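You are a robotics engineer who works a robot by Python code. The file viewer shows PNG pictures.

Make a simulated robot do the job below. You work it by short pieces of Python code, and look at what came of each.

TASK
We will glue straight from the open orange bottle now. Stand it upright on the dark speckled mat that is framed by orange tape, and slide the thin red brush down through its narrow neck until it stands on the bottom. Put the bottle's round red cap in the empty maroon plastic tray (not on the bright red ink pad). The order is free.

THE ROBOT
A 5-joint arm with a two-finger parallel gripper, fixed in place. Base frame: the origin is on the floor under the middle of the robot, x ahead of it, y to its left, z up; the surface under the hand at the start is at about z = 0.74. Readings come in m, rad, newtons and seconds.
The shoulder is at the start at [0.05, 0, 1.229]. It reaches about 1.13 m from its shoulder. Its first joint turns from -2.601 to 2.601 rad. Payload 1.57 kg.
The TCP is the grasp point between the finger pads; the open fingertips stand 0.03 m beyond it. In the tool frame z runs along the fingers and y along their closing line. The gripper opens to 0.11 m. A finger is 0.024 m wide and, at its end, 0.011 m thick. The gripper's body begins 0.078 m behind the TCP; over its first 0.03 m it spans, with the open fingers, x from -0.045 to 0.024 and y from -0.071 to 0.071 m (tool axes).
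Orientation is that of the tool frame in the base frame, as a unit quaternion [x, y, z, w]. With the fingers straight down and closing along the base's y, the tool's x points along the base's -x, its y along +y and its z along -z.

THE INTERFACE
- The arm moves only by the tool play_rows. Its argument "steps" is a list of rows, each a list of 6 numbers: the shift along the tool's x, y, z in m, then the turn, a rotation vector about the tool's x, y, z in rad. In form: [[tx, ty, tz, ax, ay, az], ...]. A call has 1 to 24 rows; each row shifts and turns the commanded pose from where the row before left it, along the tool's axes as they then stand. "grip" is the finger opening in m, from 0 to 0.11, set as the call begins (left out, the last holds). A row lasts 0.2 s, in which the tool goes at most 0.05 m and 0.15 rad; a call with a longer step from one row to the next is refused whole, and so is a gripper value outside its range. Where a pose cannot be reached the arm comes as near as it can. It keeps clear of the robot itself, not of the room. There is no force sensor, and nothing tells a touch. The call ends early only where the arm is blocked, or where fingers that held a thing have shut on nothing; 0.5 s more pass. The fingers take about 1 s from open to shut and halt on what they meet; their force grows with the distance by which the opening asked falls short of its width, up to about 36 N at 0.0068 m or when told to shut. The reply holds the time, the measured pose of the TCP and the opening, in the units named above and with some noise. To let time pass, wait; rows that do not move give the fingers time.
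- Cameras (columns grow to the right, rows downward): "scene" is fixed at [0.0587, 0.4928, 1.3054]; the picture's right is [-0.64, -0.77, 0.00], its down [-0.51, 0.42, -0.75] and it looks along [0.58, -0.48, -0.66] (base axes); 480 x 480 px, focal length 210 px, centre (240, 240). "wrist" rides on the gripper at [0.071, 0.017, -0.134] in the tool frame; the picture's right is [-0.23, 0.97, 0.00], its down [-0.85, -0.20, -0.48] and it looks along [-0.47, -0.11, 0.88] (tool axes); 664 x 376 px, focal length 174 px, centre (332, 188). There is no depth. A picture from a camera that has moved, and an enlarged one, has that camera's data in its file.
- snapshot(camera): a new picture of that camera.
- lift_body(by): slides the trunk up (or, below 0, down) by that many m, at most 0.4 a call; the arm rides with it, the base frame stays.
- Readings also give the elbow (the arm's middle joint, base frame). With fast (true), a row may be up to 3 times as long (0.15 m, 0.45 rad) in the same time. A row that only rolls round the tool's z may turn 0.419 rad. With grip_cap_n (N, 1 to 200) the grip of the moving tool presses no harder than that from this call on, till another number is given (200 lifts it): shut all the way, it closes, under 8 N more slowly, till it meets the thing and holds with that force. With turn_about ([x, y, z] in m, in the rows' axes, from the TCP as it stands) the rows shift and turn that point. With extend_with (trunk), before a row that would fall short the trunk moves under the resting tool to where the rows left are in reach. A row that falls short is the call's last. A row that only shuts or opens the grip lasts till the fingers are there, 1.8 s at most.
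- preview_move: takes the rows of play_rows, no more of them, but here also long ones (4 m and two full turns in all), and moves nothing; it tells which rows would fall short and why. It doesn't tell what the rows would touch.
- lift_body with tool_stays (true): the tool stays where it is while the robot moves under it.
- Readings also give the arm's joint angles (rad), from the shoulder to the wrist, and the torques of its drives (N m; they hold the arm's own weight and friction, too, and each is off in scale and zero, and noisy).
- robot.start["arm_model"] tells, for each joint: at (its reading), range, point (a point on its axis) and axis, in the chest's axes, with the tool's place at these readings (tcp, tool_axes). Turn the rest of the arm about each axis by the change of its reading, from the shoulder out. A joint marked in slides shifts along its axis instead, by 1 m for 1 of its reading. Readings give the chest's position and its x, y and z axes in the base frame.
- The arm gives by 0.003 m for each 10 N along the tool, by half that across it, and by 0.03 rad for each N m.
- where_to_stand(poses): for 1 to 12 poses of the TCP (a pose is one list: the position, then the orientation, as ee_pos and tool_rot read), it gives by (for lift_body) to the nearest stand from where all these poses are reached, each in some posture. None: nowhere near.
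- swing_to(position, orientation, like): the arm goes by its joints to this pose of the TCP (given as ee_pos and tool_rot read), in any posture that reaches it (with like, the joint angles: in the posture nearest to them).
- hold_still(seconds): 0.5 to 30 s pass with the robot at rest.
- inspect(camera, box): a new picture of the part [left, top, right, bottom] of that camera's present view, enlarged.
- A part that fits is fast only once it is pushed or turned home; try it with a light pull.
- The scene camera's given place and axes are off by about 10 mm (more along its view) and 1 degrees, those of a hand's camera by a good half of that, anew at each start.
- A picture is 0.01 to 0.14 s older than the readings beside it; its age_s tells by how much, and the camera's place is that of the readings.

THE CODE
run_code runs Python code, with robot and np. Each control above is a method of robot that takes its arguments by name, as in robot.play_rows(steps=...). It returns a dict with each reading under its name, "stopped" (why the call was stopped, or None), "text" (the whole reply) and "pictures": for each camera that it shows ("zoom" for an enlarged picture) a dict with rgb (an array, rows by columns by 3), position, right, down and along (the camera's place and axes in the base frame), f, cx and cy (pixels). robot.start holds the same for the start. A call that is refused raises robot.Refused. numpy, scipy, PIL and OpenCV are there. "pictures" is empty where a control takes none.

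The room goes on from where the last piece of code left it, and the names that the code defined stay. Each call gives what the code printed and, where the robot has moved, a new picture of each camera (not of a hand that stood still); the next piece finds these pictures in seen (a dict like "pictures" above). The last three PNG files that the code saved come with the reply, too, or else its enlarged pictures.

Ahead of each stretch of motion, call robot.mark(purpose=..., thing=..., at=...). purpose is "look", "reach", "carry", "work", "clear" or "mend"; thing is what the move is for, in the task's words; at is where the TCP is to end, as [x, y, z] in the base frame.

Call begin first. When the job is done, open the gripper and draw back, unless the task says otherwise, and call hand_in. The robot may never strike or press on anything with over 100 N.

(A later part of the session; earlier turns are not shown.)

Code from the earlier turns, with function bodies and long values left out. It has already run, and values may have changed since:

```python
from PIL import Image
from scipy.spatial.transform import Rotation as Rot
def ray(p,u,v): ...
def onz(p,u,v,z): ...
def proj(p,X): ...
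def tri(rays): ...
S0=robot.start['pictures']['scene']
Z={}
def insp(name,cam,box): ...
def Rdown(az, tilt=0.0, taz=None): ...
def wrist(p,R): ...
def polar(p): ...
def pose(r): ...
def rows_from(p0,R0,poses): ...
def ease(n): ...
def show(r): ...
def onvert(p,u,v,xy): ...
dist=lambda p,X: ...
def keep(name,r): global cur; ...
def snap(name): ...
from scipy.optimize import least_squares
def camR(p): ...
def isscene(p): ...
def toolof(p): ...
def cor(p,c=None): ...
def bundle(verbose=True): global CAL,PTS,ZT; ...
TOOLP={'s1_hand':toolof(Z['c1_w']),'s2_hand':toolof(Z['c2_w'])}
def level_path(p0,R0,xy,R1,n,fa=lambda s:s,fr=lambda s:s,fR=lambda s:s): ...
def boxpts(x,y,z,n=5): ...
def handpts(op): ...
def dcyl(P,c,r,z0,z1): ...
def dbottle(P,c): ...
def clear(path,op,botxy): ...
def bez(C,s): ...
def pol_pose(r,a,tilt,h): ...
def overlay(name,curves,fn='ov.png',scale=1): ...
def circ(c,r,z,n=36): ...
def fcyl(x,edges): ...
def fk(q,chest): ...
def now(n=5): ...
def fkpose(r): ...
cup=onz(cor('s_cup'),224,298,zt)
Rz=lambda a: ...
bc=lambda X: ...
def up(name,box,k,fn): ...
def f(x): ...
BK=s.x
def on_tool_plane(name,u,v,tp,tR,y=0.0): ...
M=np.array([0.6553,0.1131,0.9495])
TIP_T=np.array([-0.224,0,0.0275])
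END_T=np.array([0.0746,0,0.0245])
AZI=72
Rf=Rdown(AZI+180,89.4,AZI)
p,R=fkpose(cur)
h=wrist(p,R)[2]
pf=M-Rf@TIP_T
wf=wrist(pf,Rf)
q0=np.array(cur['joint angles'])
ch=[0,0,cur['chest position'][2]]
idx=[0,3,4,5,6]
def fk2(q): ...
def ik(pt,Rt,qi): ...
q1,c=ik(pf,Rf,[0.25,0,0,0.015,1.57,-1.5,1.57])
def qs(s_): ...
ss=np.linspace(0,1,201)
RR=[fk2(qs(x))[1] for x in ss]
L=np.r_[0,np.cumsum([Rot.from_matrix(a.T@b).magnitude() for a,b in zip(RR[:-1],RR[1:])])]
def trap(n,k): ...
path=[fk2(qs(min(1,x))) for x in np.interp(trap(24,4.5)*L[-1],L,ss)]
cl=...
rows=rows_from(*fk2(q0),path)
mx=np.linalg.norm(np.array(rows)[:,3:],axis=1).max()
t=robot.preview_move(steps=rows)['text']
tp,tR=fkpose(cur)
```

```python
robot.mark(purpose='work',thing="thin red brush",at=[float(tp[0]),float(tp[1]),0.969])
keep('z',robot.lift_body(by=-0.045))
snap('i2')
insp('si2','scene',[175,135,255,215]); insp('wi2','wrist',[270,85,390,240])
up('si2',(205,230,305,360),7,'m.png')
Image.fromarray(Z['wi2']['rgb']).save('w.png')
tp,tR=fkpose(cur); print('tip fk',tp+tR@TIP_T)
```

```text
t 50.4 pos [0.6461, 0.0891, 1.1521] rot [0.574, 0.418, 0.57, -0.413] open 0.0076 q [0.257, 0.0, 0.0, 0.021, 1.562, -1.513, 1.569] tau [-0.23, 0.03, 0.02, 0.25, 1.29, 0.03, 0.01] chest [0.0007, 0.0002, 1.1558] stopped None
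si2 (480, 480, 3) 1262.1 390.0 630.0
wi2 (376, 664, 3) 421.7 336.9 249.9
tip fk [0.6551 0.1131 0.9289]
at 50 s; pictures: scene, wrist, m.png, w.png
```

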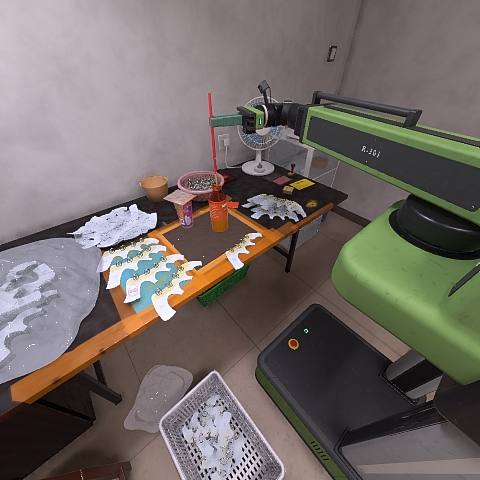

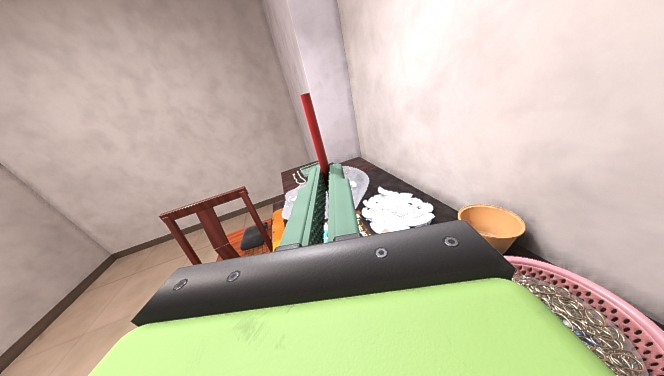

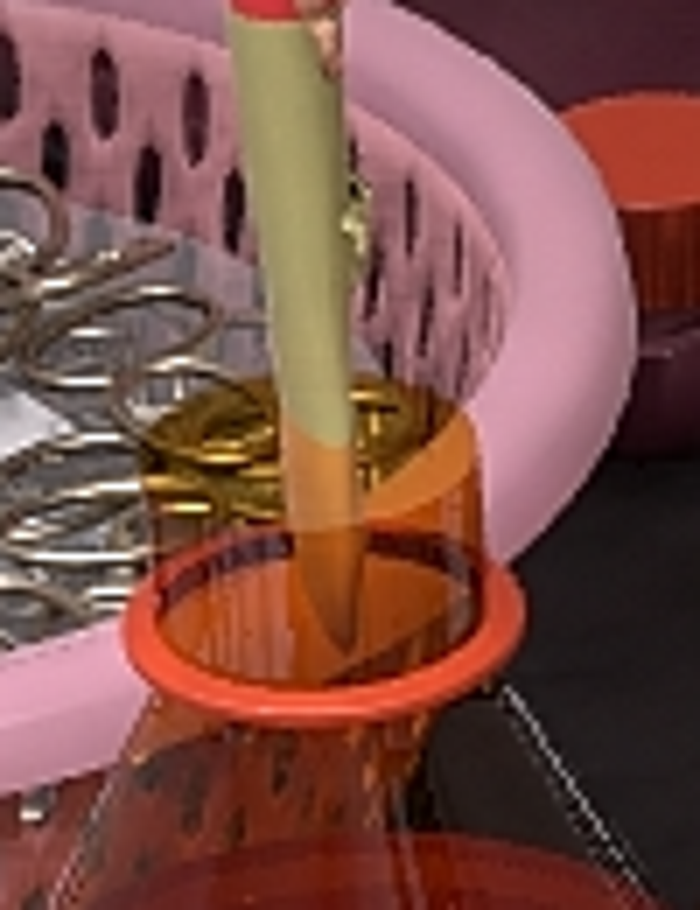

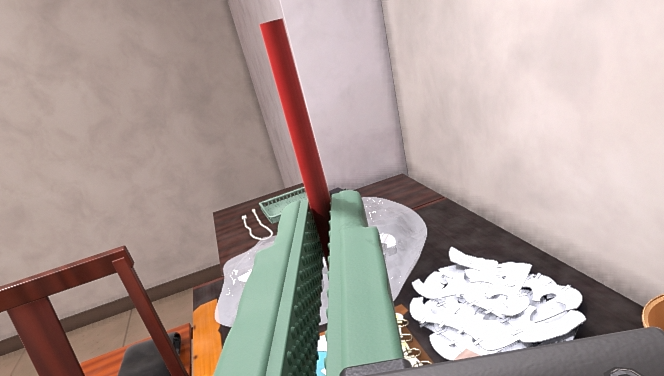

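```python
keep('aa',robot.lift_body(by=-0.183))
snap('i3')
tp,tR=fkpose(cur); print('tip fk',tp+tR@TIP_T)
insp('si3','scene',[165,140,265,240]); insp('wi3','wrist',[270,85,390,240]); insp('si3z','scene',[175,135,255,215])
```

```text
t 52.9 pos [0.6461, 0.0894, 0.9707] rot [0.574, 0.418, 0.57, -0.413] open 0.0076 q [0.255, 0.0, 0.0, 0.021, 1.562, -1.513, 1.569] tau [-0.06, 0.03, -0.01, -0.26, 1.3, 0.04, 0.01] chest [-0.0004, 0.0, 0.9734] stopped None
tip fk [0.6549 0.1139 0.7468]
si3 (480, 480, 3) 1009.6 360.0 480.0
wi3 (376, 664, 3) 421.7 336.9 249.9
si3z (480, 480, 3) 1262.1 390.0 630.0
at 53 s; pictures: scene, wrist, 185_zoom.png, 186_zoom.png, 187_zoom.png
```

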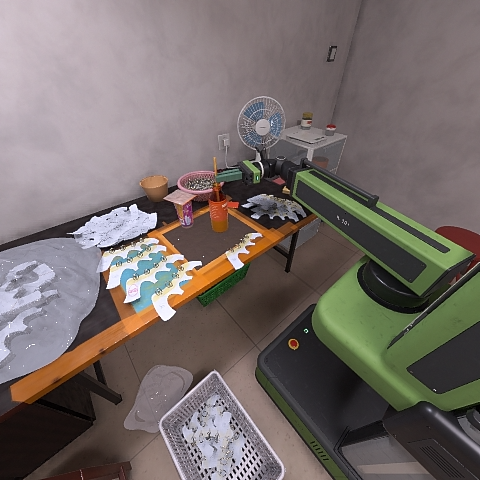

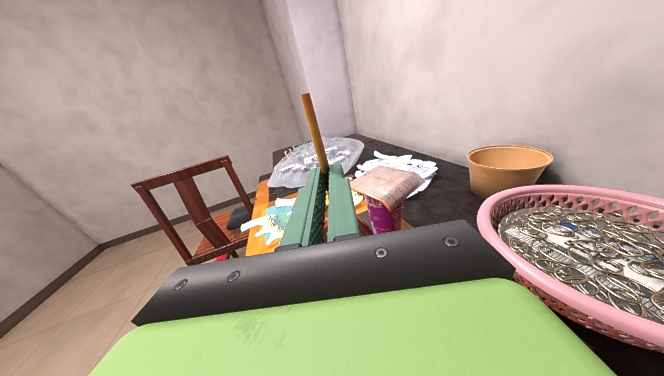

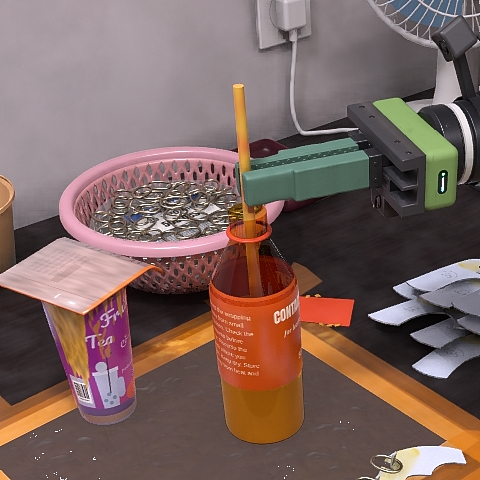

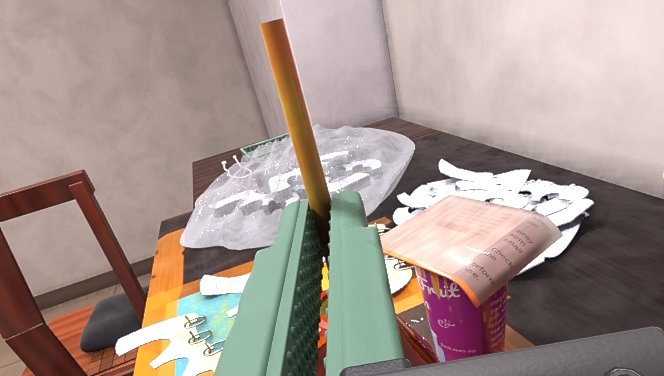

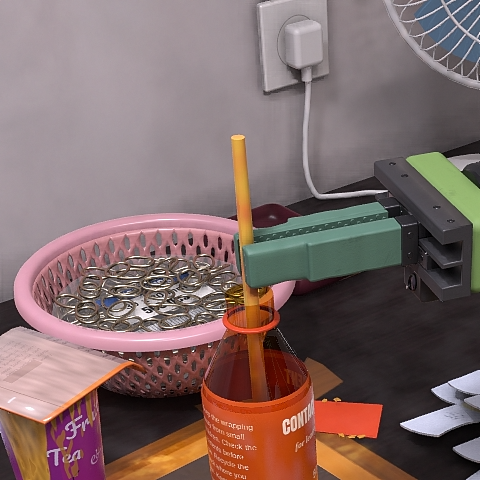

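```python
keep('ab',robot.lift_body(by=-0.004))
snap('i4')
tp,tR=fkpose(cur); print('tip fk',tp+tR@TIP_T)
insp('wi4','wrist',[270,85,390,240]); insp('si4z','scene',[175,135,255,215])
```

```text
t 53.8 pos [0.6456, 0.0894, 0.9675] rot [0.573, 0.419, 0.571, -0.413] open 0.0076 q [0.257, 0.0, 0.0, 0.021, 1.566, -1.513, 1.567] tau [0.0, 0.06, -0.01, -0.27, -0.43, -0.05, 0.02] chest [-0.0001, 0.0005, 0.9678] stopped None
tip fk [0.6556 0.1136 0.7428]
wi4 (376, 664, 3) 421.7 336.9 249.9
si4z (480, 480, 3) 1262.1 390.0 630.0
at 54 s; pictures: scene, wrist, 192_zoom.png, 193_zoom.png
```

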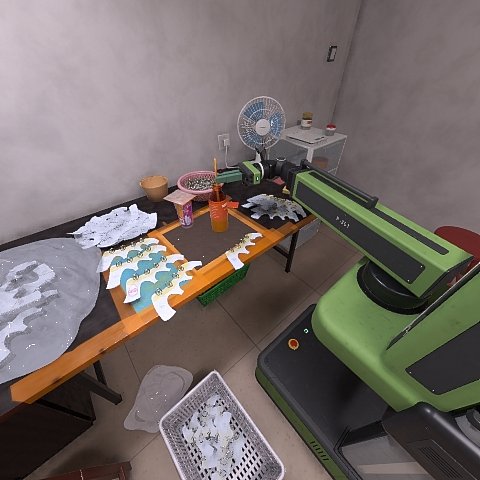

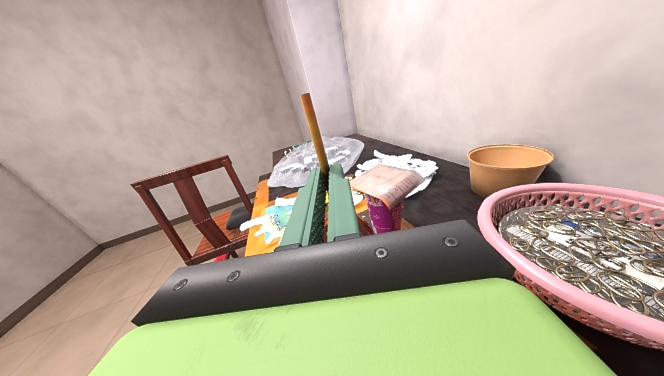

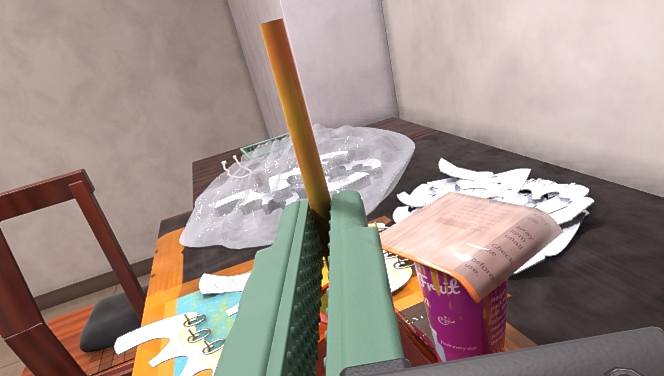

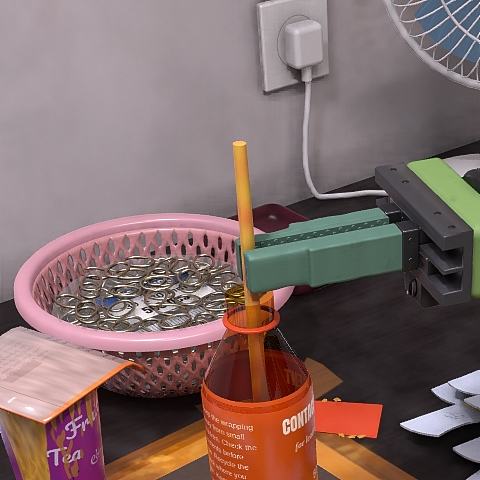

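```python
p,R=fkpose(cur)
back=-np.r_[R[:2,2],0]/np.linalg.norm(R[:2,2])*0.11
path=[(p+back*s_,R) for s_ in ease(6)]
rows=rows_from(p,R,path);t=robot.preview_move(steps=rows)['text'];print(t)
if t.startswith('every'):
    robot.mark(purpose='clear',thing="thin red brush",at=(p+back).tolist())
    keep('ac',robot.play_rows(steps=[[0]*6],grip=0.055))
    keep('ad',robot.play_rows(steps=rows))
    snap('f1')
    insp('sf1','scene',[165,140,265,240]); insp('wf1','wrist',[230,70,430,250]); insp('sf2','scene',[200,130,340,270])
```

```text
every row is in reach
t 54.6 pos [0.6467, 0.0904, 0.9665] rot [0.573, 0.419, 0.57, -0.414] open 0.0555 q [0.255, 0.0, 0.0, 0.021, 1.562, -1.513, 1.569] tau [0.49, 0.04, 0.02, 0.25, 1.32, -0.05, -0.01] chest [0.0004, 0.0006, 0.9676] stopped None
t 56.3 pos [0.6129, -0.015, 0.9672] rot [0.574, 0.418, 0.571, -0.413] open 0.0555 q [0.457, 0.0, 0.0, 0.024, 1.562, -1.714, 1.567] tau [0.41, 0.03, 0.01, 0.2, 1.33, -0.07, 0.0] chest [0.0004, 0.0006, 0.9676] stopped None
sf1 (480, 480, 3) 1009.6 360.0 480.0
wf1 (376, 664, 3) 363.2 336.2 246.5
sf2 (480, 480, 3) 721.2 137.1 377.1
at 56 s; pictures: scene, wrist, 200_zoom.png, 201_zoom.png, 202_zoom.png
```

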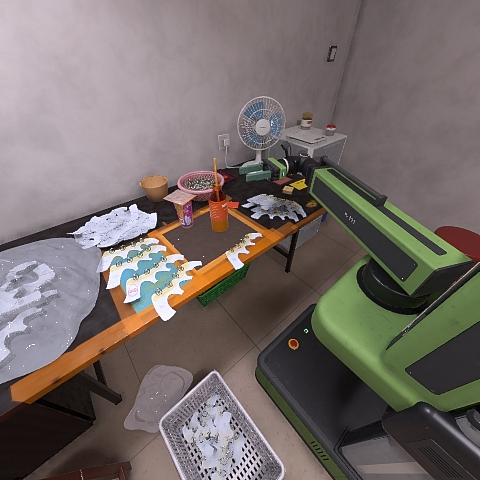

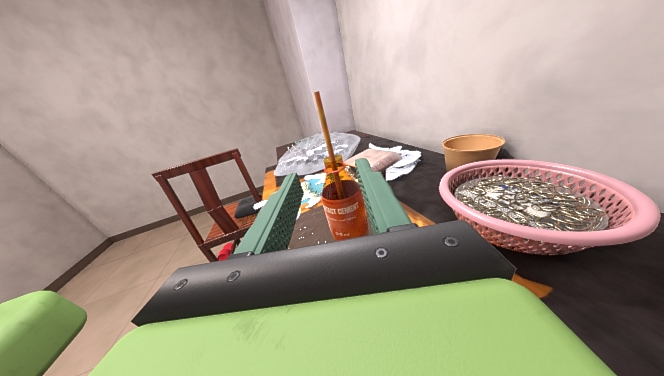

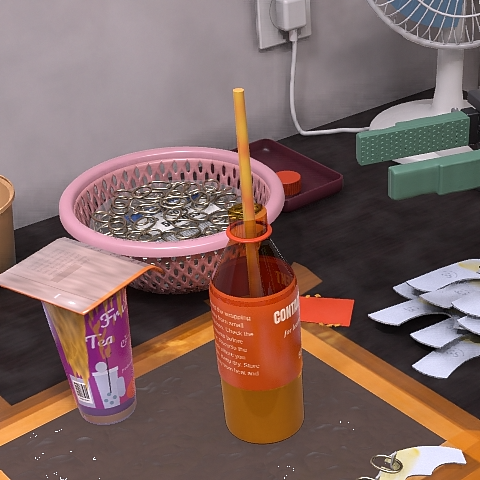

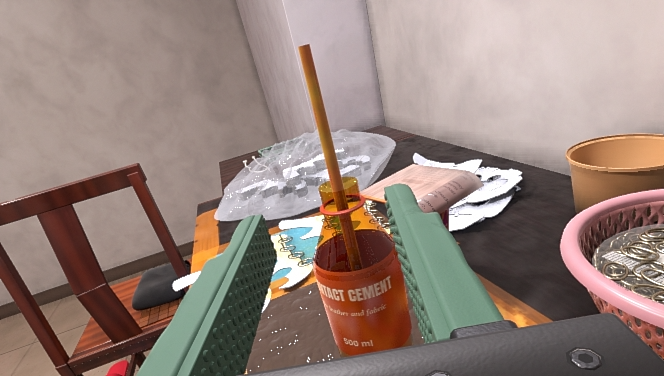

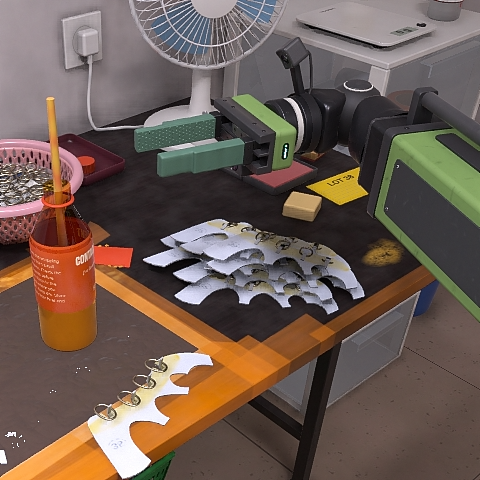

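```python
print('brush top',tri([ray(cor('sf1'),238.5,90),ray(cor('wf1'),304,45)]))
snap('f2')
a=S0['rgb'][120:330,60:340];b_=Z['f2_s']['rgb'][120:330,60:340]
im=np.vstack([a,b_]);Image.fromarray(im).resize((im.shape[1]*3,im.shape[0]*3),Image.BICUBIC).save('cmp.png')
insp('sf3','scene',[165,140,265,240]);Image.fromarray(Z['sf3']['rgb']).save('f.png')
```

```text
brush top (array([0.6544, 0.1116, 1.0432]), [np.float64(0.0003793086196909305), np.float64(0.0003793086196904776)])
sf3 (480, 480, 3) 1009.6 360.0 480.0
at 56 s; pictures: cmp.png, f.png
```

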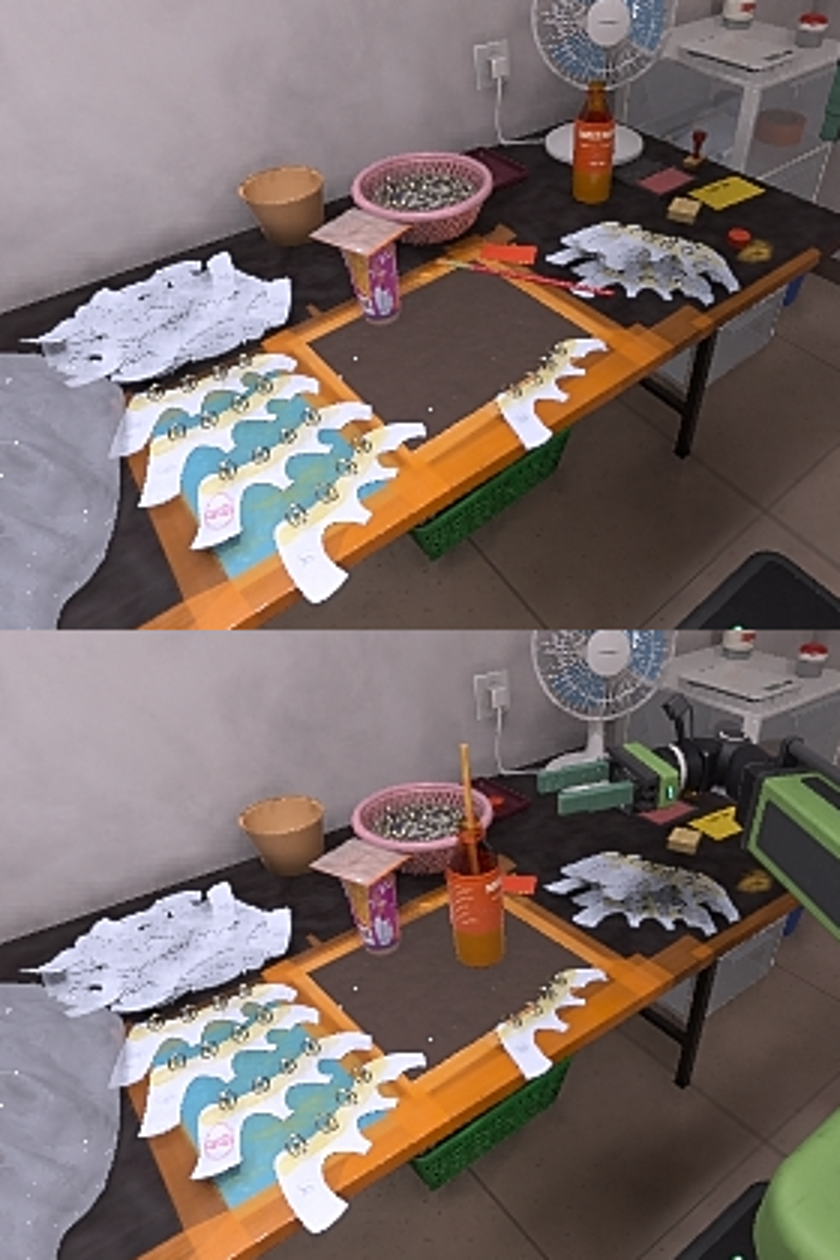

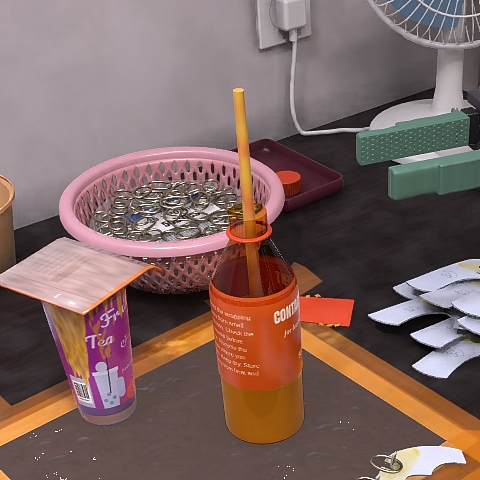

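Request:
hand_in()

```text
Handed in.
```

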